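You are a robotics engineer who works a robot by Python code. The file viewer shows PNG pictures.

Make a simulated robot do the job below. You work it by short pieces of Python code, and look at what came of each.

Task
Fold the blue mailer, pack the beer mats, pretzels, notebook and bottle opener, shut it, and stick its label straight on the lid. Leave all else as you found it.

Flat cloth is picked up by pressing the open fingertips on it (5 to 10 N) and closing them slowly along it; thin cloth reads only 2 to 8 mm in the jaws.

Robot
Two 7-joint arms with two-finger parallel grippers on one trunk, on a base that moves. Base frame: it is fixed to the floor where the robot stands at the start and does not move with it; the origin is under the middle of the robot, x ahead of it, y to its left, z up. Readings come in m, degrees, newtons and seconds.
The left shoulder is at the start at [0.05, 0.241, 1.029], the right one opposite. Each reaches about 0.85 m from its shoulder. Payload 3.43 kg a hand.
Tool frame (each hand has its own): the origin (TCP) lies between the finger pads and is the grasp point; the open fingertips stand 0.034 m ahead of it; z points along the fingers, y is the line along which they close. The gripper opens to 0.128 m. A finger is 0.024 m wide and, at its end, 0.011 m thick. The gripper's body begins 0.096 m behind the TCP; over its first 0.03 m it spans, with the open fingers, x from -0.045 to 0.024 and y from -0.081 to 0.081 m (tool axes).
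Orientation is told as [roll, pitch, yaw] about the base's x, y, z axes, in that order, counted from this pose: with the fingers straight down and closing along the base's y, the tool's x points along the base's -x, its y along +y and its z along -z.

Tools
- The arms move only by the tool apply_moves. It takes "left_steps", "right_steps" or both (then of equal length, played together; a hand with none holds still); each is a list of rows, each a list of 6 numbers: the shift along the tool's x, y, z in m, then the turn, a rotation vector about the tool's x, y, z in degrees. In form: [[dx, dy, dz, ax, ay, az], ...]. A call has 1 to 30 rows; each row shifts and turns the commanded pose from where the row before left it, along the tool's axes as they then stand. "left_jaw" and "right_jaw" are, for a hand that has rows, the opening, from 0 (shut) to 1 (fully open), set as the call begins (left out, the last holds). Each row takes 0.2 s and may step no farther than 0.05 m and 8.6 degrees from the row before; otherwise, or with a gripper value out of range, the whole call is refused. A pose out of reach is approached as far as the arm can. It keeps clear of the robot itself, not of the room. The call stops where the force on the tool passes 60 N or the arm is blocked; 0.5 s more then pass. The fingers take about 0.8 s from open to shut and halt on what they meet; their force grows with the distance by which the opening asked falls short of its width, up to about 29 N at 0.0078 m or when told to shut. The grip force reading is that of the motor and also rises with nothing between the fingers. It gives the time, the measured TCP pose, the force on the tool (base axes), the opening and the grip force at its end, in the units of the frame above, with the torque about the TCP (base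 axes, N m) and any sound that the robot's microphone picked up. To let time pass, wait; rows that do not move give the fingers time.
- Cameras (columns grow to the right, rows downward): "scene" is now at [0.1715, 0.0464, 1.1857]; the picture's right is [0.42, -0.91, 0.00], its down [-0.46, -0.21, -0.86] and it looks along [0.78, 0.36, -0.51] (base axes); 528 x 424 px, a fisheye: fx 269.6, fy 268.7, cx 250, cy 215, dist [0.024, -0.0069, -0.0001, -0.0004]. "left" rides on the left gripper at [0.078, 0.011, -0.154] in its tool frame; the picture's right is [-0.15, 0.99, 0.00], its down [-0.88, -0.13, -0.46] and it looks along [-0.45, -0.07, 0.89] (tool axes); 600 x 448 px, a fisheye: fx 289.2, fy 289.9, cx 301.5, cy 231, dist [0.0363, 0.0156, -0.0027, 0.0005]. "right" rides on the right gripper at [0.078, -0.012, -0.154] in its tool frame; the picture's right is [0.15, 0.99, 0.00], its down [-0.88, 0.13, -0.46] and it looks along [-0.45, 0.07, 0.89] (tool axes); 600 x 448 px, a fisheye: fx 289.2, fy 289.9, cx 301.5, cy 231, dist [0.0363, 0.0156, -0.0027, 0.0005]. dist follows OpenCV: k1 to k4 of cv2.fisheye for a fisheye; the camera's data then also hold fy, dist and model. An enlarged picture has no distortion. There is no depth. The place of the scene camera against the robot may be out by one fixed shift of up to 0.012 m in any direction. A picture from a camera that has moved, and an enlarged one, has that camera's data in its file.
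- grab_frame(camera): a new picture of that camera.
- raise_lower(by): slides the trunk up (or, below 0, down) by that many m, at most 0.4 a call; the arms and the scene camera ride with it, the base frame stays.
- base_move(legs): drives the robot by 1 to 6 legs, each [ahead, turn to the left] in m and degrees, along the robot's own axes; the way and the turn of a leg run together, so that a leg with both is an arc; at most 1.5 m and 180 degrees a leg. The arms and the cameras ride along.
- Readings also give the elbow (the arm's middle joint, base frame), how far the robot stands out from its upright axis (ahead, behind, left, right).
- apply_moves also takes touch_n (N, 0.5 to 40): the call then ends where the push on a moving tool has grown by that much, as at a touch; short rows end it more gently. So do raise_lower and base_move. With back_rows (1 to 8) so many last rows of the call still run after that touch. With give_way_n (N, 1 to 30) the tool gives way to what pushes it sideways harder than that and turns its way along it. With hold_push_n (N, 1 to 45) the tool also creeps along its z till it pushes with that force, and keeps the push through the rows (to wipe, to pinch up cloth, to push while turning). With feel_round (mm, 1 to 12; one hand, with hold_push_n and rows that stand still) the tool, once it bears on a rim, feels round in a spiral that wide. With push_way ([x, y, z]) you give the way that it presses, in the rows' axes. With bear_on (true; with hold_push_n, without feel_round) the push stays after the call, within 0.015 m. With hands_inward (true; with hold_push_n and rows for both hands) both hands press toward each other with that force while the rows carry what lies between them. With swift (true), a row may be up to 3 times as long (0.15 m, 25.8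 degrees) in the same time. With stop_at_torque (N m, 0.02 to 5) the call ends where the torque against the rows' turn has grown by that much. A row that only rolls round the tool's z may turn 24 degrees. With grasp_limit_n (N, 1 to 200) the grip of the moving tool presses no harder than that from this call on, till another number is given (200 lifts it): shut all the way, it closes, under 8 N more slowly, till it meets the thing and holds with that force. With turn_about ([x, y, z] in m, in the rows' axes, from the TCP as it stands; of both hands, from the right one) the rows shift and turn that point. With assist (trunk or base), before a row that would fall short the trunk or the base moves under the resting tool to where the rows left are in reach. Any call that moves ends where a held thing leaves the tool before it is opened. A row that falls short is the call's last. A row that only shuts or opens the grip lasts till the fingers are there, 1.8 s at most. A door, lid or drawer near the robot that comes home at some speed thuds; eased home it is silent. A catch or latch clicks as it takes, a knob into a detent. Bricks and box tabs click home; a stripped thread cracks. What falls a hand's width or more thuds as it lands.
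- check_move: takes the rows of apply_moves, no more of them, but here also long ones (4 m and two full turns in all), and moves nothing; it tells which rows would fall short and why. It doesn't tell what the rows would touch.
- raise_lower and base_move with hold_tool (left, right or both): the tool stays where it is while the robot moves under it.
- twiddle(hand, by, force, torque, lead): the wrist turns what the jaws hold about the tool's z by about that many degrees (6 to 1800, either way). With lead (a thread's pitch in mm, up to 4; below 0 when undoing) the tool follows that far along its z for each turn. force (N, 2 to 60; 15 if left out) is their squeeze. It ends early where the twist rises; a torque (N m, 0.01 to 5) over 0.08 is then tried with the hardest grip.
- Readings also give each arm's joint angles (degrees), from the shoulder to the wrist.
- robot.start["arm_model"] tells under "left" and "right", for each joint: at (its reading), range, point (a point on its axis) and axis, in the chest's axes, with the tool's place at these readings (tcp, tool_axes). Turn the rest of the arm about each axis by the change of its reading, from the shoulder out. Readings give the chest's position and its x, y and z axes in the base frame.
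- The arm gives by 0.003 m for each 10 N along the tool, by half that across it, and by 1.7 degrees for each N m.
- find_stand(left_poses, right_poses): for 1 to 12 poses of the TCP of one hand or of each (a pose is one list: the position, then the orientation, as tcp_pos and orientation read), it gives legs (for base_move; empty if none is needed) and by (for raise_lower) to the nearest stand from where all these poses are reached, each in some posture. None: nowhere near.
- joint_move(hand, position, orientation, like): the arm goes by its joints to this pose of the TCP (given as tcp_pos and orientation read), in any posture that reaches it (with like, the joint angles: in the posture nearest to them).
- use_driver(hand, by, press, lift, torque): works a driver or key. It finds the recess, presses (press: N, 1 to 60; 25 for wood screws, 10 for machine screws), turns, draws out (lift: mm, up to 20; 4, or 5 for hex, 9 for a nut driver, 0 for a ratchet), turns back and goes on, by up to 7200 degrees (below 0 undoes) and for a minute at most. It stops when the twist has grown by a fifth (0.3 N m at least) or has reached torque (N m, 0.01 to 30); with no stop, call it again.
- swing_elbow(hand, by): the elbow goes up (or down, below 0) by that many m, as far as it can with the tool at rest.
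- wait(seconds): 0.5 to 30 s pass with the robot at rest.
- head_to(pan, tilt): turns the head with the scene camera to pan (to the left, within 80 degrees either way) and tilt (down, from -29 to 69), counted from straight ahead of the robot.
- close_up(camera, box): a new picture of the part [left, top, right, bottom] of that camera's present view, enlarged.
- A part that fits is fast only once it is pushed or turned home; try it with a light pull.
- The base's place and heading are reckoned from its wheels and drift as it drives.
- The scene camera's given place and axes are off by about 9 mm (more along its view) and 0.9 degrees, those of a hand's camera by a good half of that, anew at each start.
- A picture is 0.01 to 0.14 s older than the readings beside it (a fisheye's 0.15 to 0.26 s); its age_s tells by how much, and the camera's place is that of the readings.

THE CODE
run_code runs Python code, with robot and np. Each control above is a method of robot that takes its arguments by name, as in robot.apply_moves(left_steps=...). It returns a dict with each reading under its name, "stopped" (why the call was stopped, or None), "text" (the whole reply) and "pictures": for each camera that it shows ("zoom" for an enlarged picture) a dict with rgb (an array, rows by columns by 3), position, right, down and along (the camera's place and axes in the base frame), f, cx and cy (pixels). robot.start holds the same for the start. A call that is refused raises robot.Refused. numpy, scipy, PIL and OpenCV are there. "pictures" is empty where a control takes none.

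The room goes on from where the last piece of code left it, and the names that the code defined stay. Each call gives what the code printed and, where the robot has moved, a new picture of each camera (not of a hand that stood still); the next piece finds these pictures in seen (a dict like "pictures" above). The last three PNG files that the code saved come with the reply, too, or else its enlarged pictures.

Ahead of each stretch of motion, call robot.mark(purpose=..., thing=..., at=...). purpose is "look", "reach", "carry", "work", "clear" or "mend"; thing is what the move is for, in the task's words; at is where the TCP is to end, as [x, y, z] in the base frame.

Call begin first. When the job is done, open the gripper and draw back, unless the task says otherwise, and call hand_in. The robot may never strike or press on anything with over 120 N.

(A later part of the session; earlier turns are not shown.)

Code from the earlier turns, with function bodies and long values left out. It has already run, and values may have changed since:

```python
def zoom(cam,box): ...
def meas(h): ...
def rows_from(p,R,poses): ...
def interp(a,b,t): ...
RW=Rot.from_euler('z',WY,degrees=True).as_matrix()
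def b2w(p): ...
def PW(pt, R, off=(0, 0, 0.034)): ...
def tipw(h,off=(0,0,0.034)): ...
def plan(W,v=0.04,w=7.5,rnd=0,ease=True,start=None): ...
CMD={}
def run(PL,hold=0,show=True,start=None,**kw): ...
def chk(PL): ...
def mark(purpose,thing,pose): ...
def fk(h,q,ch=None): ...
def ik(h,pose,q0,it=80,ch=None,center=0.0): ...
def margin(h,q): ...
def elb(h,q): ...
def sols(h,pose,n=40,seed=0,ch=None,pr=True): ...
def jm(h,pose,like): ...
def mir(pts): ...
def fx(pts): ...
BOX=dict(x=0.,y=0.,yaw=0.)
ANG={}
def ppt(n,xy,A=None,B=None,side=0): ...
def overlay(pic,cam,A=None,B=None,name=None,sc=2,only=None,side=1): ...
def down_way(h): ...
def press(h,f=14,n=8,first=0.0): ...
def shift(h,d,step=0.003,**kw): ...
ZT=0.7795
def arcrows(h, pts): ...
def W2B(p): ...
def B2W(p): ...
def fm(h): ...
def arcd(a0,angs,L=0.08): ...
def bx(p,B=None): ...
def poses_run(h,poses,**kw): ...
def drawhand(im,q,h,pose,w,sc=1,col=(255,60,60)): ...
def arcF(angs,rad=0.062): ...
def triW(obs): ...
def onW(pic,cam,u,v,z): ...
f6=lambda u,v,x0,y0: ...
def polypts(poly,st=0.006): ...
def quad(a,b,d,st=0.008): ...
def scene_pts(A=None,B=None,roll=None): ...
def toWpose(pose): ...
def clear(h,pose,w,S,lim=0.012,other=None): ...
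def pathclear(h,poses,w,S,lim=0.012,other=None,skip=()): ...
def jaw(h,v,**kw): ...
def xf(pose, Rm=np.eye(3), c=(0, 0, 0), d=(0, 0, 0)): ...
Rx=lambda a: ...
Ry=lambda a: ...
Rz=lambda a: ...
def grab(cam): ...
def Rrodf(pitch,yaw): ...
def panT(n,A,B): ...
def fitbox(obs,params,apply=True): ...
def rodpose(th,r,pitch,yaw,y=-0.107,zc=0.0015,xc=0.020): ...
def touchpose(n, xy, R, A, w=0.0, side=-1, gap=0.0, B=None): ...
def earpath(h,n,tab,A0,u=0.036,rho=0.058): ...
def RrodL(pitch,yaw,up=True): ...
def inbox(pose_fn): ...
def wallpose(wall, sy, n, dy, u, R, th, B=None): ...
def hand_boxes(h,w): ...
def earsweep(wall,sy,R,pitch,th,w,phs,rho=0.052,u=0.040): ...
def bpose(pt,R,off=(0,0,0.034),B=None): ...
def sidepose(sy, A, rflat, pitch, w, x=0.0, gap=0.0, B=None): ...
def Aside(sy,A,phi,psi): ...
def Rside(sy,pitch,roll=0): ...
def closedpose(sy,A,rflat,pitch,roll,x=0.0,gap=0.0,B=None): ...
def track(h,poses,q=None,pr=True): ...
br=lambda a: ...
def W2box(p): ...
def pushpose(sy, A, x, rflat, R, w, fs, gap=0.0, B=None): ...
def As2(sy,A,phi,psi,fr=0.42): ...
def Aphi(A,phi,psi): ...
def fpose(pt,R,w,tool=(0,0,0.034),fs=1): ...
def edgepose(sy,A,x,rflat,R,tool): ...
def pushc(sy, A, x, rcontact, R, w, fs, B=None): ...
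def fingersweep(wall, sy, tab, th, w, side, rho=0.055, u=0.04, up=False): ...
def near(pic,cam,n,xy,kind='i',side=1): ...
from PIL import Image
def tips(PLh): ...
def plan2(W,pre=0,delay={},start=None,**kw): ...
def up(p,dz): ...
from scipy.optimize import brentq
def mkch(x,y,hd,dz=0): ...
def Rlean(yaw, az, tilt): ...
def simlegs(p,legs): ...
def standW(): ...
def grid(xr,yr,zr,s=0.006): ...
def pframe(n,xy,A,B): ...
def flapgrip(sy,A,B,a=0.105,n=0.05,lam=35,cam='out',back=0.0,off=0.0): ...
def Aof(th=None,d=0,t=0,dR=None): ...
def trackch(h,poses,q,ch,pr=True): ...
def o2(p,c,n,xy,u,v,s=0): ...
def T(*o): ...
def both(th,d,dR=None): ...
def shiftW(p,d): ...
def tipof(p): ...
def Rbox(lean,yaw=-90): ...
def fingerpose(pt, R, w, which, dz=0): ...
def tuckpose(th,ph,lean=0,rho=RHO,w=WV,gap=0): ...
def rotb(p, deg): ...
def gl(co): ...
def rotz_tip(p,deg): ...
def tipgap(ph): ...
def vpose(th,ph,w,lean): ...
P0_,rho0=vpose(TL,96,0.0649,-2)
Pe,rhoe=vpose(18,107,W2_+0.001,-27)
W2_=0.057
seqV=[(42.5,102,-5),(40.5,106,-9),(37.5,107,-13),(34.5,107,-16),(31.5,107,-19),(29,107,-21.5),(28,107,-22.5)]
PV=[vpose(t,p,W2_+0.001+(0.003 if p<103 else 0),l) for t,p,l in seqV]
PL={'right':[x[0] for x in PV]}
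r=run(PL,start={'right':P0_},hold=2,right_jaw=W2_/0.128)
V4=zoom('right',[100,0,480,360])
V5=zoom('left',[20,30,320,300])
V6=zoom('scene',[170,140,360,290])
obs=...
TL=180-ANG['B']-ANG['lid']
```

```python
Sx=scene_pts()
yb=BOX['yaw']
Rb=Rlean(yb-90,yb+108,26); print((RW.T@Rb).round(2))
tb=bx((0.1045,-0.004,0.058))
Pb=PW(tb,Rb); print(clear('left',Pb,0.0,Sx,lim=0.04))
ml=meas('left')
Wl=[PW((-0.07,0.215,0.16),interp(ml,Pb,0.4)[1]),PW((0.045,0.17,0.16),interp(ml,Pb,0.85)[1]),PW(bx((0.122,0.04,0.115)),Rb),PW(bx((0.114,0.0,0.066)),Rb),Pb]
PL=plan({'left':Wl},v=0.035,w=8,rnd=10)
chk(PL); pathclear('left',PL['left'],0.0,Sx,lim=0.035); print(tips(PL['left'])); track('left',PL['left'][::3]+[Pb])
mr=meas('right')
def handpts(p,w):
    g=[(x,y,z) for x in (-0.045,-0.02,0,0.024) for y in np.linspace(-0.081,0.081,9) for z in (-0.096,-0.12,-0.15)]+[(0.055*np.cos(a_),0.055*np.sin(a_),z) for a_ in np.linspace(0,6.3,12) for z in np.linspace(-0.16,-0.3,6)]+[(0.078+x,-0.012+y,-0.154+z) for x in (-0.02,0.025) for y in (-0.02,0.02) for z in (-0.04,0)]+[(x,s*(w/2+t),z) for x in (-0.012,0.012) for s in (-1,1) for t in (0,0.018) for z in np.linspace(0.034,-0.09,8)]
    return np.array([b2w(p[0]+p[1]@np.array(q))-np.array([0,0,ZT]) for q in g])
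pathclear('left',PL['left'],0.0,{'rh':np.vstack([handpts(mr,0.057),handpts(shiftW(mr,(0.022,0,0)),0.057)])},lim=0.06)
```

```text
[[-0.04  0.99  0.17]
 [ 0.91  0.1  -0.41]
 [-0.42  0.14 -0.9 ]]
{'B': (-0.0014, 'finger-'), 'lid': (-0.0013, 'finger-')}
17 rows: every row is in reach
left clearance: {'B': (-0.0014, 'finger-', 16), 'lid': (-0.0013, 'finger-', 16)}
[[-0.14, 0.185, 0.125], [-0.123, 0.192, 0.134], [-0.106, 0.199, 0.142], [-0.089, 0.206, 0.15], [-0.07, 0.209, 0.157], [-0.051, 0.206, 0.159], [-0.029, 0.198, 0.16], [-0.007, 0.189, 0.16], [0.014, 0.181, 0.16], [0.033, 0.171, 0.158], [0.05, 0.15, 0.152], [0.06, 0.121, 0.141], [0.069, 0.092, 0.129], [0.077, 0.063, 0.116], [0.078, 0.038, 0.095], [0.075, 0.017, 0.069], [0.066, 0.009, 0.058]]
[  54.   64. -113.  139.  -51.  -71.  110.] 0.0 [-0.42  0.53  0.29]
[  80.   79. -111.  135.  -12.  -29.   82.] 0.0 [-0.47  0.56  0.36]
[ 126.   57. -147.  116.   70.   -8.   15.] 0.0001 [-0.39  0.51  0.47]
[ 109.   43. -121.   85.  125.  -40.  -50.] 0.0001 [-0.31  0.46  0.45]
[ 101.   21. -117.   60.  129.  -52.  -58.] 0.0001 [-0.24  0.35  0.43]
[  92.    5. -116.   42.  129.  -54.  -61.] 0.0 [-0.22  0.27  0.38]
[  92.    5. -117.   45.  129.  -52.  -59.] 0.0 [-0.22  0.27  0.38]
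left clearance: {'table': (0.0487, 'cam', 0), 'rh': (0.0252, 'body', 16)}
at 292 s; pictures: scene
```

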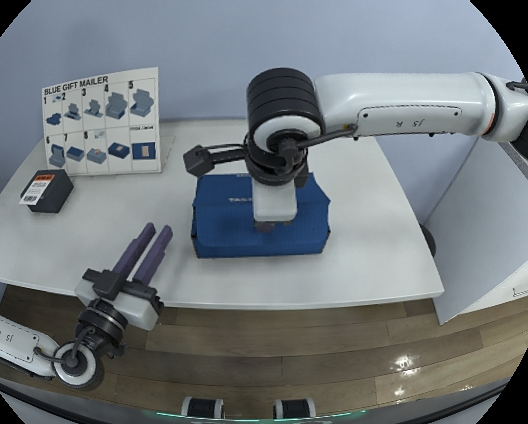

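```python
Pb=PW(bx((0.1075,-0.002,0.060)),Rb)
Wl=[PW((-0.085,0.205,0.15),Rlean(-18,175,40)),PW((0.02,0.185,0.15),Rlean(-55,160,12)),PW(bx((0.122,0.05,0.115)),Rlean(yb-88,yb+112,20)),PW(bx((0.115,0.002,0.068)),Rb),Pb]
PL=plan({'left':Wl},v=0.035,w=8,rnd=10)
chk(PL); pathclear('left',PL['left'],0.0,Sx,lim=0.035); print(tips(PL['left'])); track('left',PL['left'][::2]+[Pb])
pathclear('left',PL['left'],0.0,{'rh':np.vstack([handpts(mr,0.057),handpts(shiftW(mr,(0.022,0,0)),0.057)])},lim=0.06)
```

```text
19 rows: left hand would fall short: row 3, 4, 5, 6 (row 3: joint 4 at its end (1 is at the shoulder); short by 0.013 m and 7.0 degrees; another posture of the arm reaches the last pose; with assist the robot looks for a place from which the rows are in reach)
left clearance: {'B': (0.0004, 'finger-', 18), 'lid': (0.0005, 'finger-', 18)}
[[-0.143, 0.183, 0.123], [-0.131, 0.187, 0.128], [-0.119, 0.191, 0.132], [-0.108, 0.195, 0.137], [-0.098, 0.199, 0.143], [-0.085, 0.202, 0.147], [-0.07, 0.201, 0.149], [-0.053, 0.198, 0.149], [-0.035, 0.194, 0.149], [-0.018, 0.191, 0.149], [-0.0, 0.188, 0.149], [0.014, 0.18, 0.148], [0.033, 0.159, 0.142], [0.048, 0.128, 0.133], [0.063, 0.098, 0.125], [0.075, 0.071, 0.115], [0.078, 0.045, 0.096], [0.076, 0.02, 0.072], [0.069, 0.011, 0.06]]
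[  53.   62. -111.  140.  -47.  -75.  107.] 0.0 [-0.41  0.52  0.28]
[  68.   64. -104.  144.  -10.  -70.   91.] 0.0059 [-0.4   0.53  0.32]
[ 83.  61. -99. 140.  28. -72.  75.] 0.0 [-0.37  0.52  0.36]
[ 93.  55. -97. 127.  54. -71.  56.] 0.0001 [-0.34  0.5   0.39]
[ 97.  48. -97. 111.  72. -69.  30.] 0.0 [-0.32  0.47  0.41]
[ 98.  38. -97.  90.  86. -73.   4.] 0.0 [-0.28  0.43  0.41]
[ 96.  27. -95.  71.  93. -76. -18.] 0.0 [-0.25  0.38  0.41]
[ 91.  17. -92.  56.  97. -72. -39.] 0.0 [-0.23  0.33  0.39]
[ 86.   8. -89.  42. 100. -69. -54.] 0.0 [-0.23  0.28  0.36]
[ 81.   7. -89.  44.  99. -62. -54.] 0.0001 [-0.23  0.28  0.34]
[ 81.   7. -89.  44.  99. -62. -54.] 0.0 [-0.23  0.28  0.34]
left clearance: {'table': (0.0526, 'cam', 0), 'rh': (0.0293, 'body', 18)}
at 292 s; pictures: scene
```

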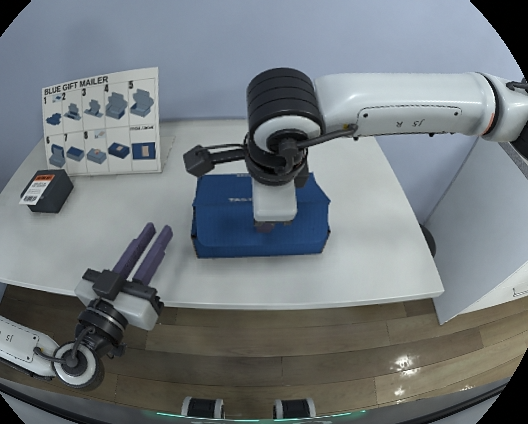

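```python
Wl=[PW((-0.035,0.20,0.135),Rlean(-18,175,42)),PW((0.04,0.18,0.14),Rlean(-55,160,14)),PW(bx((0.124,0.05,0.11)),Rlean(yb-88,yb+112,20)),PW(bx((0.116,0.002,0.068)),Rb),PW(bx((0.1085,-0.002,0.060)),Rb)]
Pb=Wl[-1]
PL=plan({'left':Wl},v=0.035,w=8,rnd=10)
pathclear('left',PL['left'],0.0,Sx,lim=0.035); pathclear('left',PL['left'][:-2],0.02,Sx,lim=0.035)
t_=robot.check_move(left_steps=rows_from(*meas('left'),PL['left']))['text']; print(t_)
if 'every row is in reach' in t_:
    mark('mend','blue mailer: backstop behind the box',Pb)
    r=run(PL,left_jaw=0.0)
    V6=zoom('scene',[170,130,360,290]); overlay(V6,'scene',name='c.png',only=['lid','tuck','F'],side=-1)
```

```text
left clearance: {'B': (0.0007, 'finger-', 17), 'lid': (0.0008, 'finger-', 17)}
left clearance: {'lid': (0.0143, 'tip-', 15), 'dL': (0.0343, 'tip-', 12), 'B': (0.0143, 'tip-', 15)}
every row is in reach
t=296.0 stopped=None
 left tip [0.0691 0.0125 0.0617] z-axis [ 0.17 -0.4  -0.9 ] F [ 0.7 -0.6  0.7] w 0.0001 grip 21.4 q [81.8, 7.7, -88.6, 44.9, 98.8, -62.8, -53.6]
 right tip [-0.1089  0.0003  0.1308] z-axis [ 0.38  0.03 -0.93] F [-1.3  0.6  1.8] w 0.0574 grip 0.2 q [101.4, 18.2, -101.4, 109.1, -104.6, 78.6, 0.5]
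  | left joints allow a turn about the tool's z of: [110.0, -230.0]
at 296 s; pictures: scene, left, c.png
```

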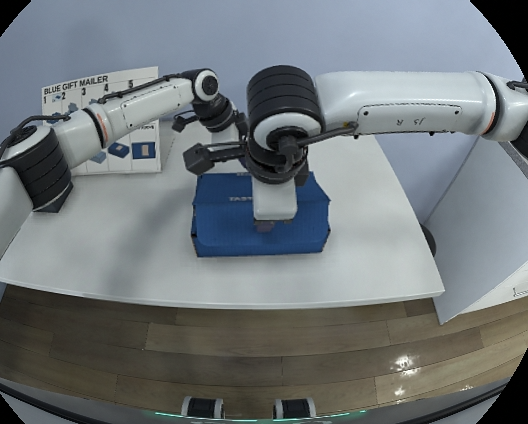

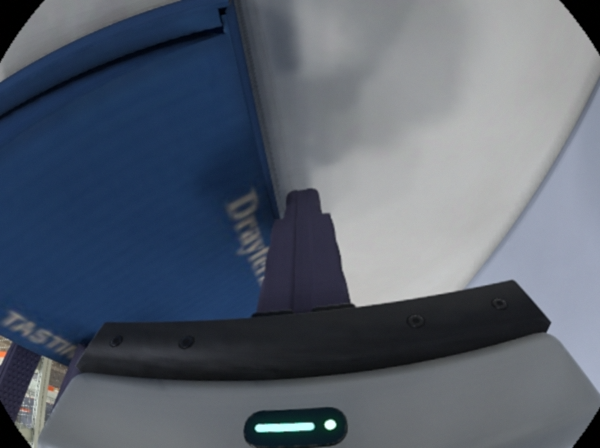

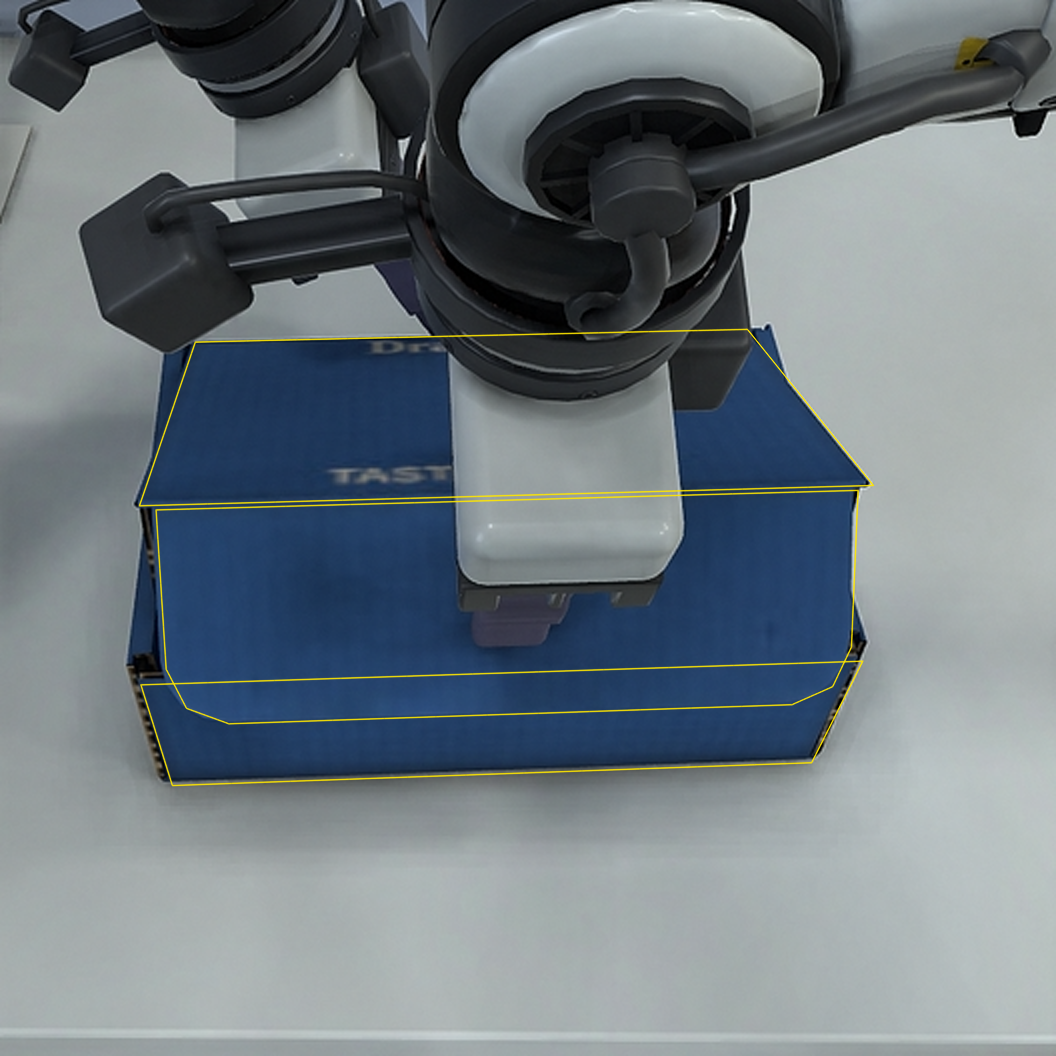

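```python
mr=meas('right')
def ftip(p,w,which):
    ycl=RW.T@p[1][:,1]; ycl=ycl*np.sign(ycl@Rz(BOX['yaw'])[:,0]); return tipof(p)+which*w/2*ycl
o,ex,ey,nz=pframe('tuck',(0.3385,0),ANG,BOX); d=ftip(mr,0.0574,-1)-o; print('rho',d@ex,'off',d@nz)
BOX['x']=-0.0335
Pt,rho=vpose(29,107,0.058,-22.5); print(rho,tipof(Pt),tipw('right'))
mid=shiftW(interp(mr,Pt,0.5),(0,0,0.001))
PL=plan({'right':[mid,Pt]},v=0.005); print(len(PL['right']))
mark('mend','blue mailer: press tuck flap in against the backstop',Pt)
r=run(PL,hold=2)
print(r['right_moment'],r.get('right_mean force'),r.get('left_mean force'))
ANG.update(Aof(29,88,107))
V4=zoom('right',[150,0,480,330]); V6=zoom('scene',[170,130,360,290])
overlay(V4,'right',name='a.png',only=['lid','tuck','F'],side=-1); overlay(V6,'scene',name='c.png',only=['lid','tuck','F'],side=-1)
```

```text
rho 0.03856918290571233 off -0.002322231582960899
0.04543814643753112 [-0.0812  0.0021  0.132 ] [-0.1089  0.0003  0.1308]
7
t=297.8 stopped=None
 left tip [0.0701 0.0135 0.0611] z-axis [ 0.16 -0.4  -0.9 ] F [4.  1.2 1.5] w 0.0001 grip 21.3 q [81.6, 7.5, -88.4, 44.1, 99.0, -62.9, -54.8]
 right tip [-0.0836  0.0049  0.1319] z-axis [ 0.38  0.03 -0.93] F [-4.9 -0.3  1.1] w 0.0579 grip 1.9 q [101.3, 17.3, -102.1, 103.8, -104.1, 76.5, -3.8]
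  | right joints allow a turn about the tool's z of: [200.0, -170.0]
[0.06, 0.21, 0.01] [-4.57, 1.49, 1.75] [2.91, -0.99, 1.58]
at 298 s; pictures: scene, right, a.png, c.png
```

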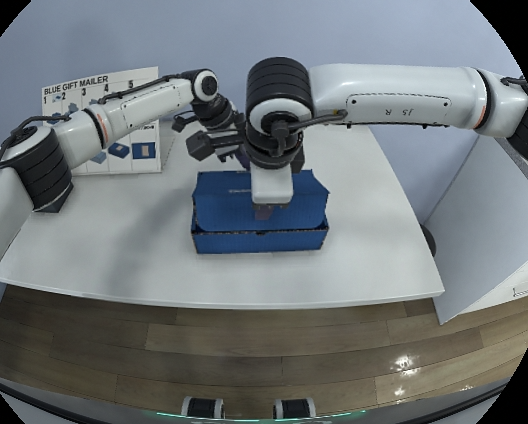

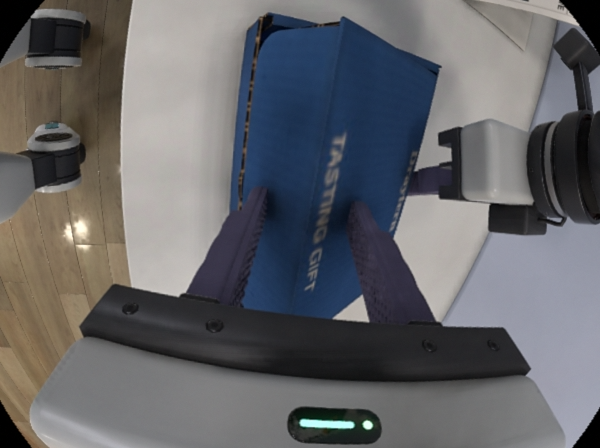

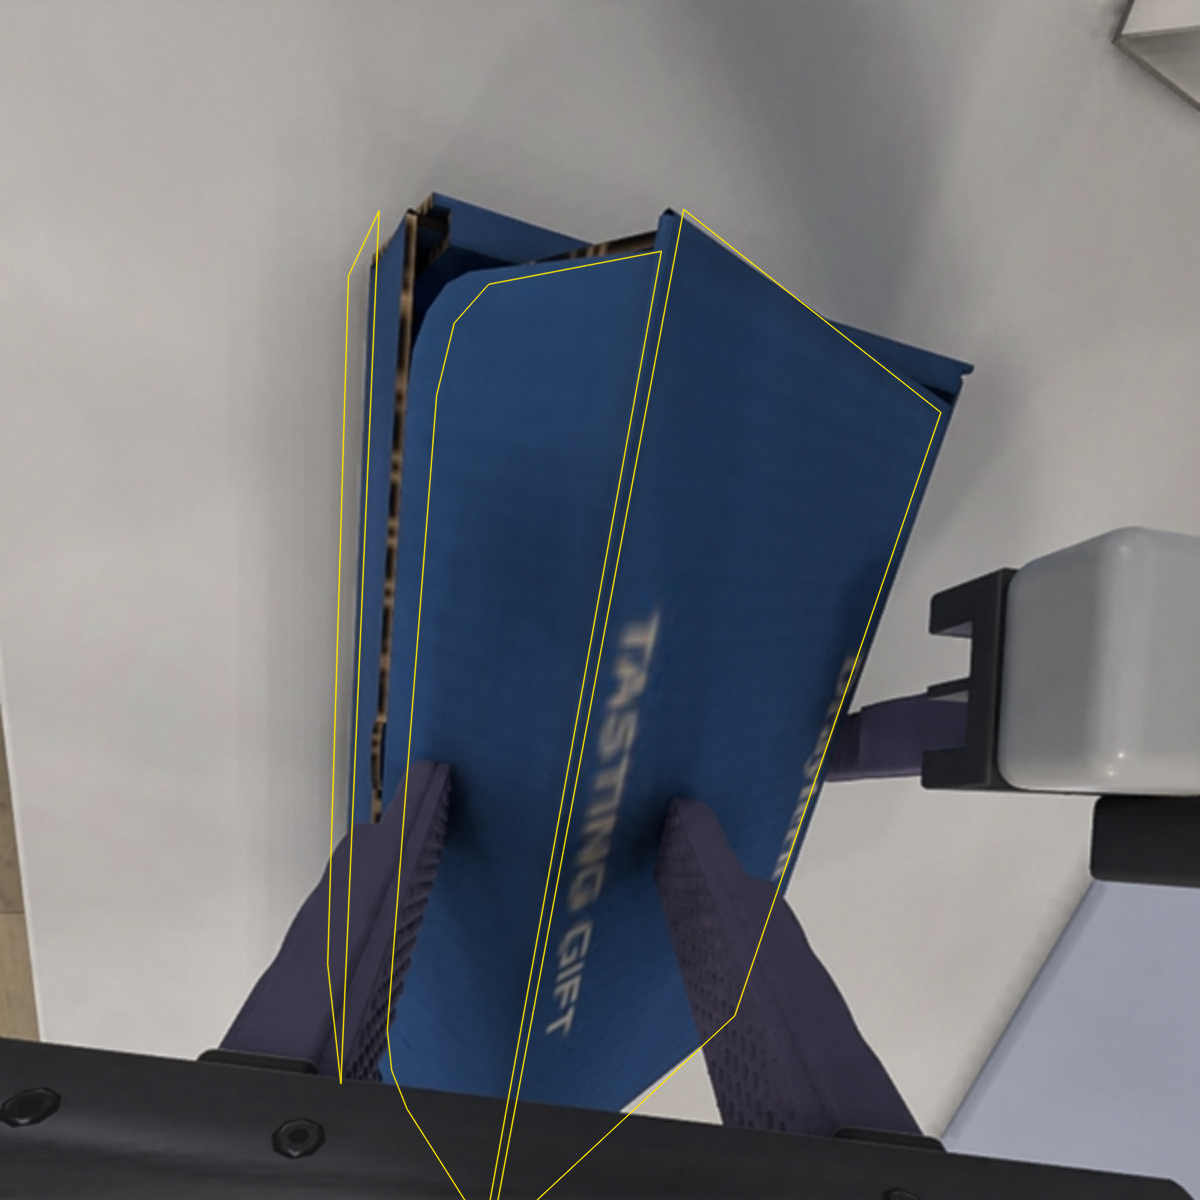

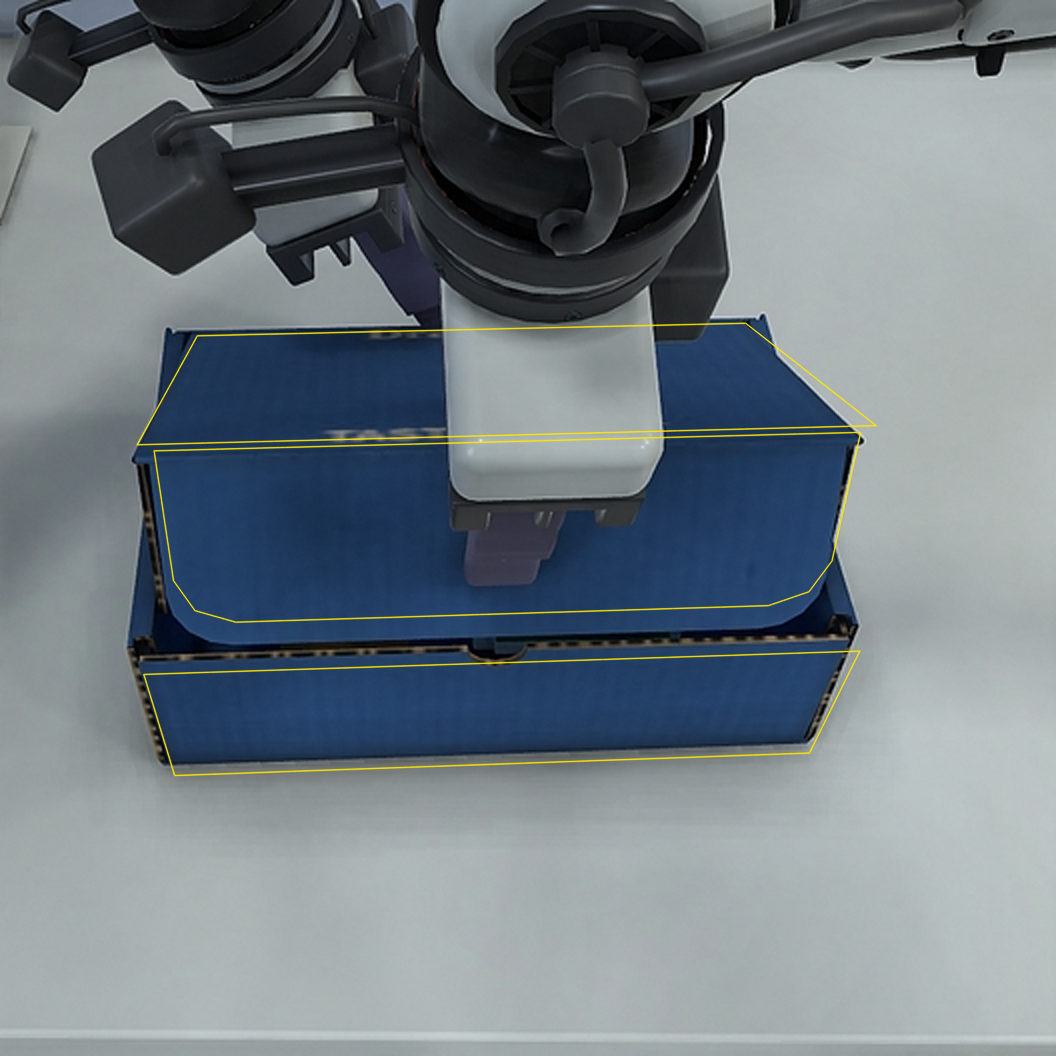

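```python
obs=[o2(V6,'scene','F',(-0.0865,-0.1305),807,742,-1),o2(V6,'scene','F',(-0.1662,0.1305),139,659),o2(V6,'scene','F',(-0.0865,0.1305),168,764,-1),o2(V6,'scene','F',(-0.1662,-0.1305),848,636),
o2(V6,'scene','lid',(0.3385,0.1225),134,459,-1),o2(V6,'scene','lid',(0.3385,-0.1225),862,438,-1),o2(V6,'scene','oL',(0.0875,0.213),166,329,-1),o2(V6,'scene','oR',(0.0875,-0.213),763,316,-1),
o2(V6,'scene','tuck',(0.413,0.097),225,645,-1),o2(V6,'scene','tuck',(0.413,-0.097),770,627,-1),
o2(V4,'right','lid',(0.3385,0.1225),668,208,-1),o2(V4,'right','oL',(0.0875,0.213),974,367,-1),o2(V4,'right','F',(-0.1662,0.1305),411,211),o2(V4,'right','tuck',(0.407,0.111),434,305,-1),o2(V4,'right','oL',(-0.0875,0.213),434,193,-1),o2(V4,'right','F',(-0.0865,0.1305),371,264,-1)]
fitbox(obs,['x','y','yaw','F','B','lid','tuck'])
TL=180-ANG['B']-ANG['lid']; print(TL)
print('tuck tip',W2box(ppt('tuck',(0.413,0),side=-1)),'F top inner',W2box(ppt('F',(-0.1662,0),side=1)))
for ph in (ANG['tuck'],103,106): print(ph,tipgap(ph))
mr=meas('right'); o,ex,ey,nz=pframe('tuck',(0.3385,0),ANG,BOX); d=ftip(mr,0.0579,-1)-o; print('rho',d@ex,'off',d@nz)
o,ex,ey,nz=pframe('lid',(0.167,0),ANG,BOX); d=ftip(mr,0.0579,1)-o; print('a',d@ex,'off',d@nz)
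overlay(V4,'right',name='a.png',only=['lid','tuck','F'],side=-1)
```

```text
{'x': -0.028, 'y': 0.008, 'yaw': 4.0195, 'F': 85.6041, 'B': 90.1469, 'lid': 63.882, 'tuck': 98.8013} res [-3.4 -0.4 -0.4 -1.1  0.6 -1.   0.2 -0.2 -0.1 -0.9 -0.   0.7  0.9 -0.6 -0.1 -0.3  2.3 -1.4 -4.6 -0.2  0.7 -1.1 -3.1  0.4  0.  -2.1 -2.4  1.9  0.7  0.3 -1.9
  3.6]
25.971104191799746
tuck tip [-0.0912  0.      0.0862] F top inner [-0.0912  0.      0.081 ]
98.80125016493496 (np.float64(24.25), np.float64(-0.0001))
103 (np.float64(24.5), np.float64(0.0052))
106 (np.float64(24.75), np.float64(0.009))
rho 0.038740937794622524 off -0.003366037197668468
a 0.13028494848069172 off -0.004343705835101685
at 298 s; pictures: a.png
```

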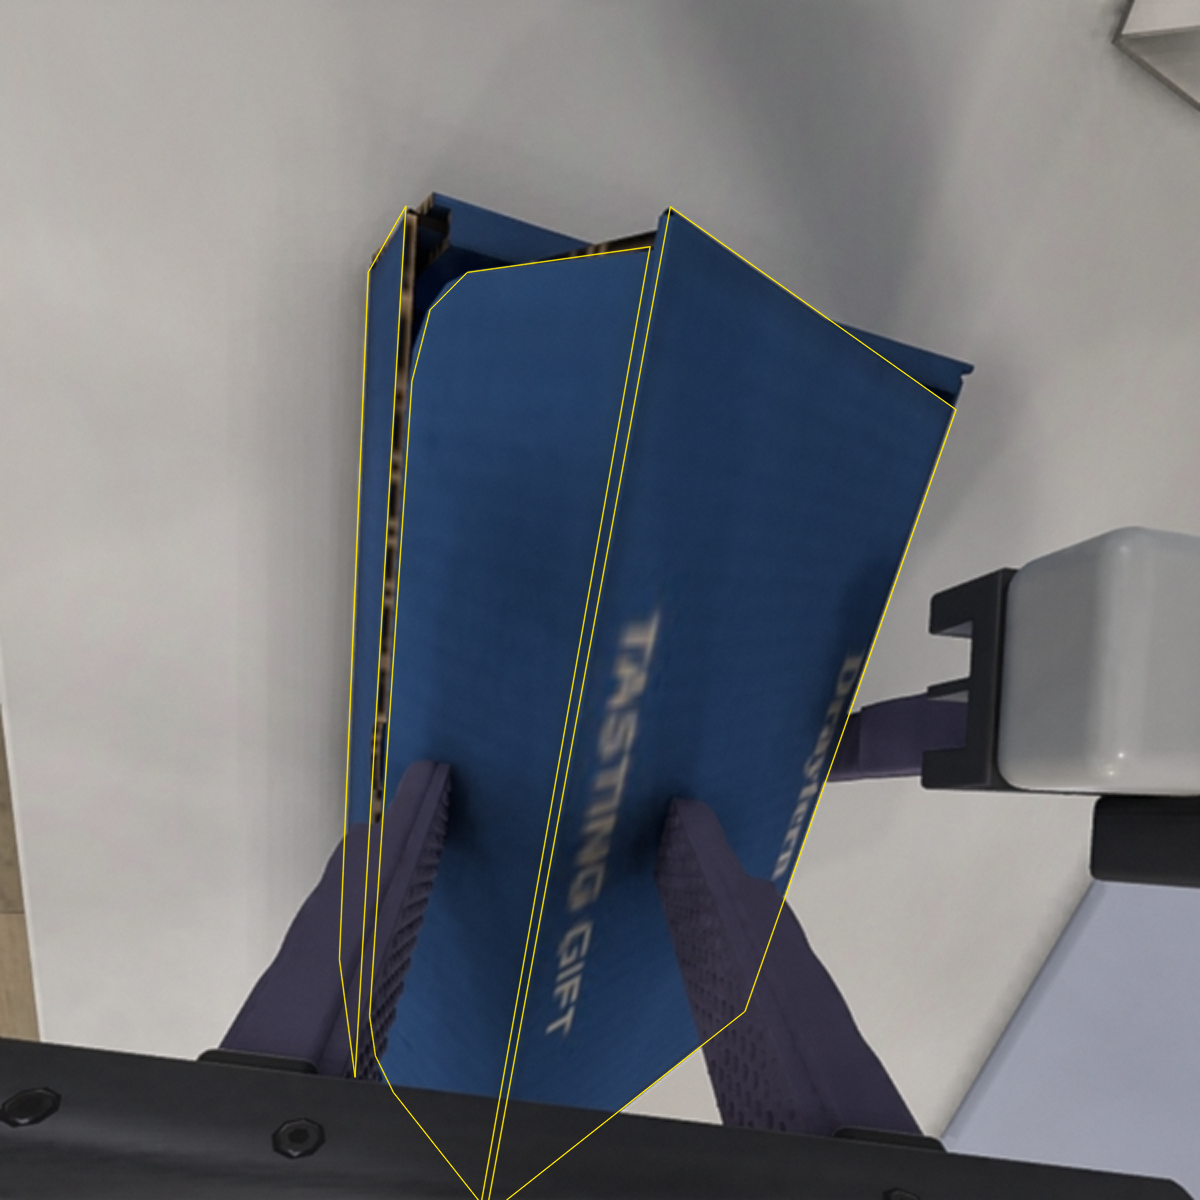

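```python
st=tuckpose(TL,ANG['tuck'],-22.5,0.0387,0.0579)
seqV=[(26.3,102,-22.5),(26.3,105.5,-22.5),(25.5,106,-23),(24,106,-24),(22,106,-25.5),(20,105,-27),(18.5,104,-28),(18,103,-28)]
PL={'right':[tuckpose(t,p,l,0.0387,0.0579) for t,p,l in seqV]}
print(clear('right',PL['right'][-1],0.0579,scene_pts(Aof(18,88,103)),lim=0.02))
mark('work','blue mailer: guide tuck flap inside the front wall',PL['right'][-1])
r=run(PL,start={'right':st},hold=2)
print(r['right_moment'],r.get('right_mean force'),r.get('left_mean force'))
ANG.update(Aof(18,88,103))
V4=zoom('right',[150,0,480,330]); V6=zoom('scene',[170,130,360,290])
overlay(V4,'right',name='a.png',only=['lid','tuck','F'],side=-1); overlay(V6,'scene',name='c.png',only=['lid','tuck','F'],side=-1)
```

```text
{'F': (0.0091, 'tip-'), 'lid': (0.0027, 'tip+'), 'tuck': (0.0003, 'tip-')}
t=300.5 stopped=None
 left tip [0.0703 0.0135 0.0611] z-axis [ 0.16 -0.4  -0.9 ] F [ 3.7 -0.   0.9] w 0.0001 grip 21.6 q [81.6, 7.5, -88.4, 44.1, 99.0, -62.9, -54.8]
 right tip [-0.0837  0.0041  0.1116] z-axis [ 0.46  0.04 -0.88] F [-3.1  1.3  1.9] w 0.0573 grip 1.8 q [99.6, 17.5, -105.5, 108.9, -114.0, 74.8, 3.9]
  | right joints allow a turn about the tool's z of: [210.0, -180.0]
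[0.13, 0.14, -0.01] [-2.87, 1.74, 2.24] [3.86, -0.89, 1.17]
at 300 s; pictures: scene, right, a.png, c.png
```

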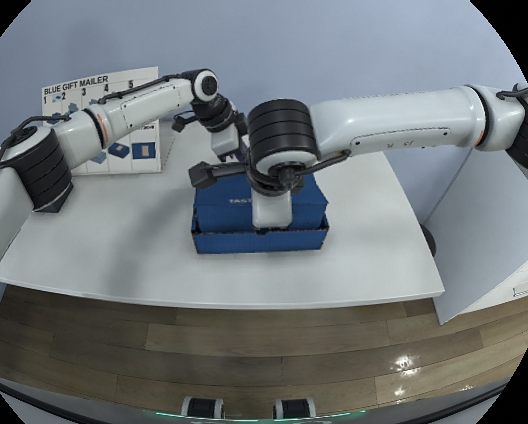

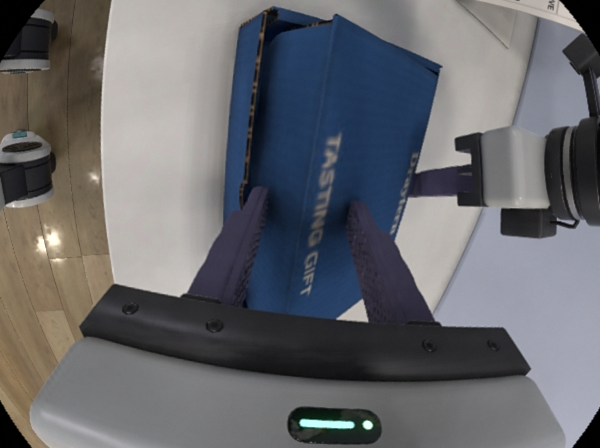

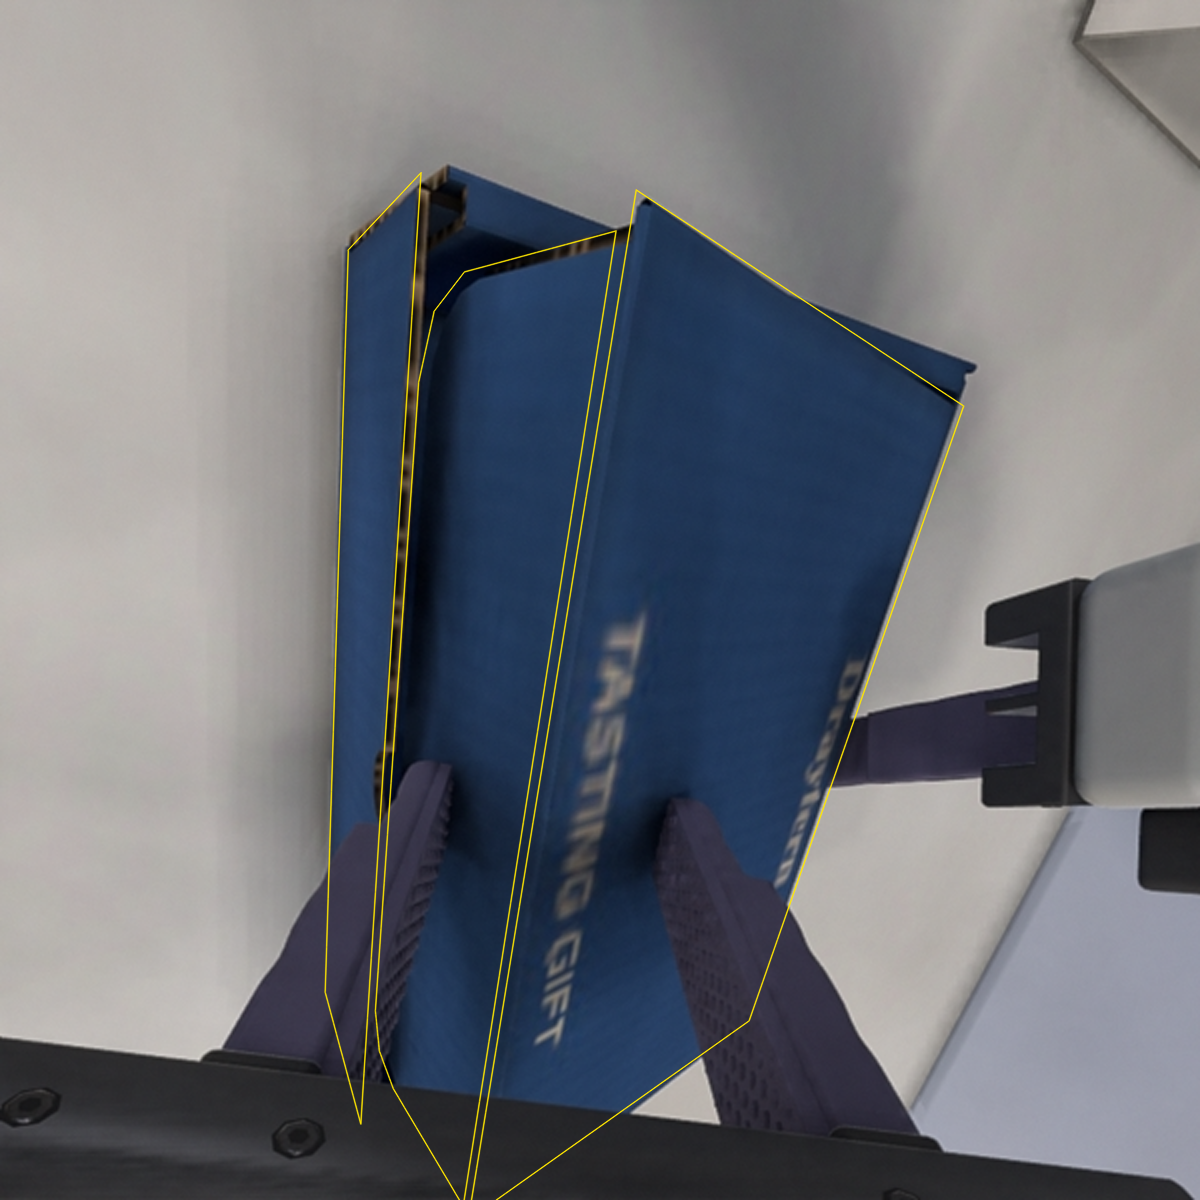

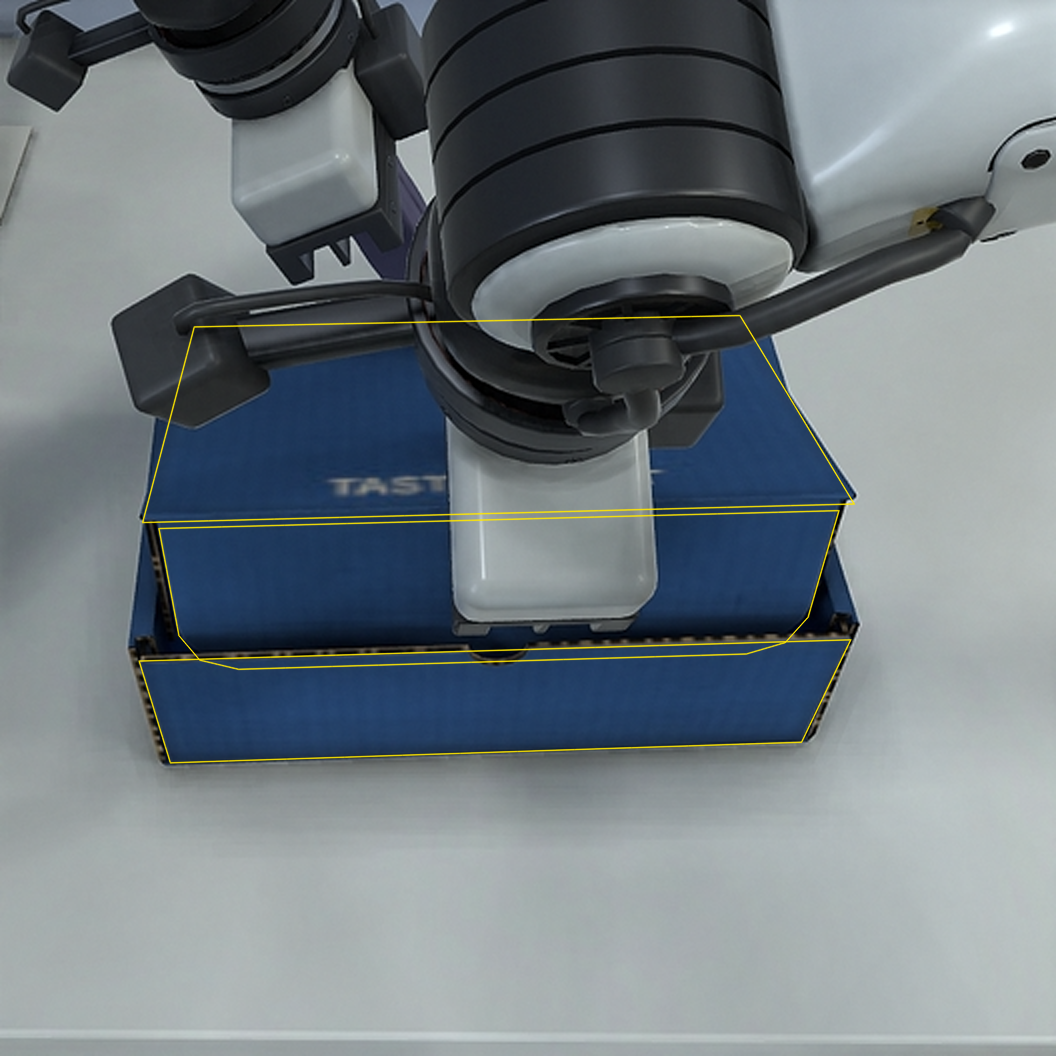

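```python
mr=meas('right'); wv=0.0573
ANG.update(Aof(18.5,88,100))
o,ex,ey,nz=pframe('lid',(0.167,0),ANG,BOX); d=ftip(mr,wv,1)-o; aR=d@ex; yR=d@ey; print('a',aR,'y',yR,'off',d@nz)
def lidpress(th,lean,a=aR,y=yR,w=wv,gap=0):
    o,ex,ey,nz=pframe('lid',(0.167+a,y),Aof(th,88,90),BOX)
    return fingerpose(o-nz*(0.0015+gap),Rbox(lean),w,1)
seqP=[(18,-24),(16.5,-19),(14.5,-14),(12,-10),(9,-6),(6,-3),(3,-1),(0.5,0),(-1,0),(-1.8,0)]
PR=[lidpress(t,l) for t,l in seqP]
for (t,l),p in zip(seqP,PR): print(t,l,tipof(p).round(3),clear('right',p,wv,scene_pts(Aof(t,88,min(100,86+max(t,0)*0.8))),lim=0.012))
ml=meas('left')
Wl=[shiftW(ml,(0.012,0.02,0.045)),PW((0.04,0.19,0.14),Rlean(-80,130,24))]
PLl=plan2({'left':Wl},pre=2,v=0.035,rnd=8)['left']; print(len(PLl))
n=max(len(PR)+2,len(PLl))
PL={'right':PR+[PR[-1]]*(n-len(PR)),'left':PLl+[PLl[-1]]*(n-len(PLl))}
for i in range(n): print(i,clear('left',PL['left'][i],0,{'rh':handpts(PL['right'][i],wv)},lim=0.05),end=' ')
chk(PL)
```

```text
a 0.12445389897244517 y 5.901966286775992e-05 off -0.0037929203308583004
18 -24 [-0.086  0.004  0.11 ] {'F': (0.0118, 'tip-'), 'lid': (0.0008, 'tip+'), 'tuck': (0.0018, 'tip-')}
16.5 -19 [-0.088  0.004  0.109] {'lid': (0.0008, 'tip+'), 'tuck': (0.0037, 'tip-')}
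14.5 -14 [-0.089  0.004  0.108] {'lid': (0.0008, 'tip+'), 'tuck': (0.0057, 'tip-')}
12 -10 [-0.091  0.004  0.104] {'lid': (0.0008, 'tip+'), 'tuck': (0.0069, 'tip-')}
9 -6 [-0.093  0.004  0.1  ] {'lid': (0.0008, 'tip+'), 'tuck': (0.008, 'tip-')}
6 -3 [-0.094  0.003  0.095] {'F': (0.0113, 'tip-'), 'lid': (0.0008, 'tip+'), 'tuck': (0.0085, 'tip-')}
3 -1 [-0.094  0.003  0.089] {'F': (0.0071, 'tip-'), 'lid': (0.0004, 'tip+'), 'tuck': (0.0087, 'tip-')}
0.5 0 [-0.095  0.003  0.084] {'F': (0.0032, 'tip-'), 'lid': (0.0001, 'tip+'), 'tuck': (0.009, 'tip-')}
-1 0 [-0.095  0.003  0.081] {'F': (0.0015, 'tip-'), 'lid': (-0.0001, 'tip+'), 'tuck': (0.009, 'tip-')}
-1.8 0 [-0.095  0.003  0.079] {'F': (0.0014, 'tip-'), 'lid': (-0.0002, 'tip+'), 'tuck': (0.009, 'tip-')}
10
0 {'rh': (0.0362, 'body')} 1 {'rh': (0.0358, 'body')} 2 {'rh': (0.0375, 'body')} 3 {'rh': (0.036, 'body')} 4 {'rh': (0.0486, 'body')} 5 {} 6 {} 7 {} 8 {} 9 {} 10 {} 11 {} 12 rows: every row is in reach
at 300 s; pictures: scene
```

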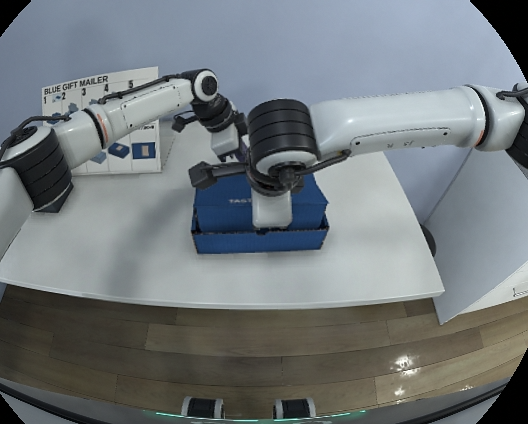

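```python
seqP=[(18,-24),(16.5,-19),(14.5,-14),(12,-9),(9,-5),(6,-2),(3,1),(0.8,3),(-0.5,4),(-1.3,4)]
PR=[lidpress(t,l) for t,l in seqP]
PL={'right':PR+[PR[-1]]*(n-len(PR)),'left':PLl+[PLl[-1]]*(n-len(PLl))}
mark('work','blue mailer: press lid shut',PR[-1])
r=run(PL)
print(r['right_moment'],r.get('right_mean force'))
ANG.update(Aof(0,88,88))
V4=zoom('right',[100,0,480,330]); V6=zoom('scene',[170,130,360,290]); V5=zoom('left',[100,50,450,330])
overlay(V4,'right',name='a.png',only=['lid','F'],side=-1); overlay(V6,'scene',name='c.png',only=['lid','F'],side=-1); Image.fromarray(br(V5['rgb'])).resize((1200,1200)).save('b.png')
```

```text
t=303.1 stopped=None
 left tip [0.0415 0.1907 0.1389] z-axis [ 0.26 -0.32 -0.91] F [0.7 0.2 0. ] w 0.0001 grip 21.4 q [91.0, 38.5, -90.6, 75.9, 97.0, -66.9, -44.7]
 right tip [-0.094   0.0026  0.0826] z-axis [-0.05 -0.01 -1.  ] F [0.8 0.2 5.9] w 0.0568 grip 0.2 q [92.6, 10.6, -98.8, 76.2, -82.9, 84.1, -27.9]
  | left joints allow a turn about the tool's z of: [120.0, -220.0]
  | right joints allow a turn about the tool's z of: [200.0, -140.0]
[-0.04, -0.23, 0.02] [0.47, 0.55, 5.78]
at 303 s; pictures: scene, right, left, a.png, c.png, b.png
```

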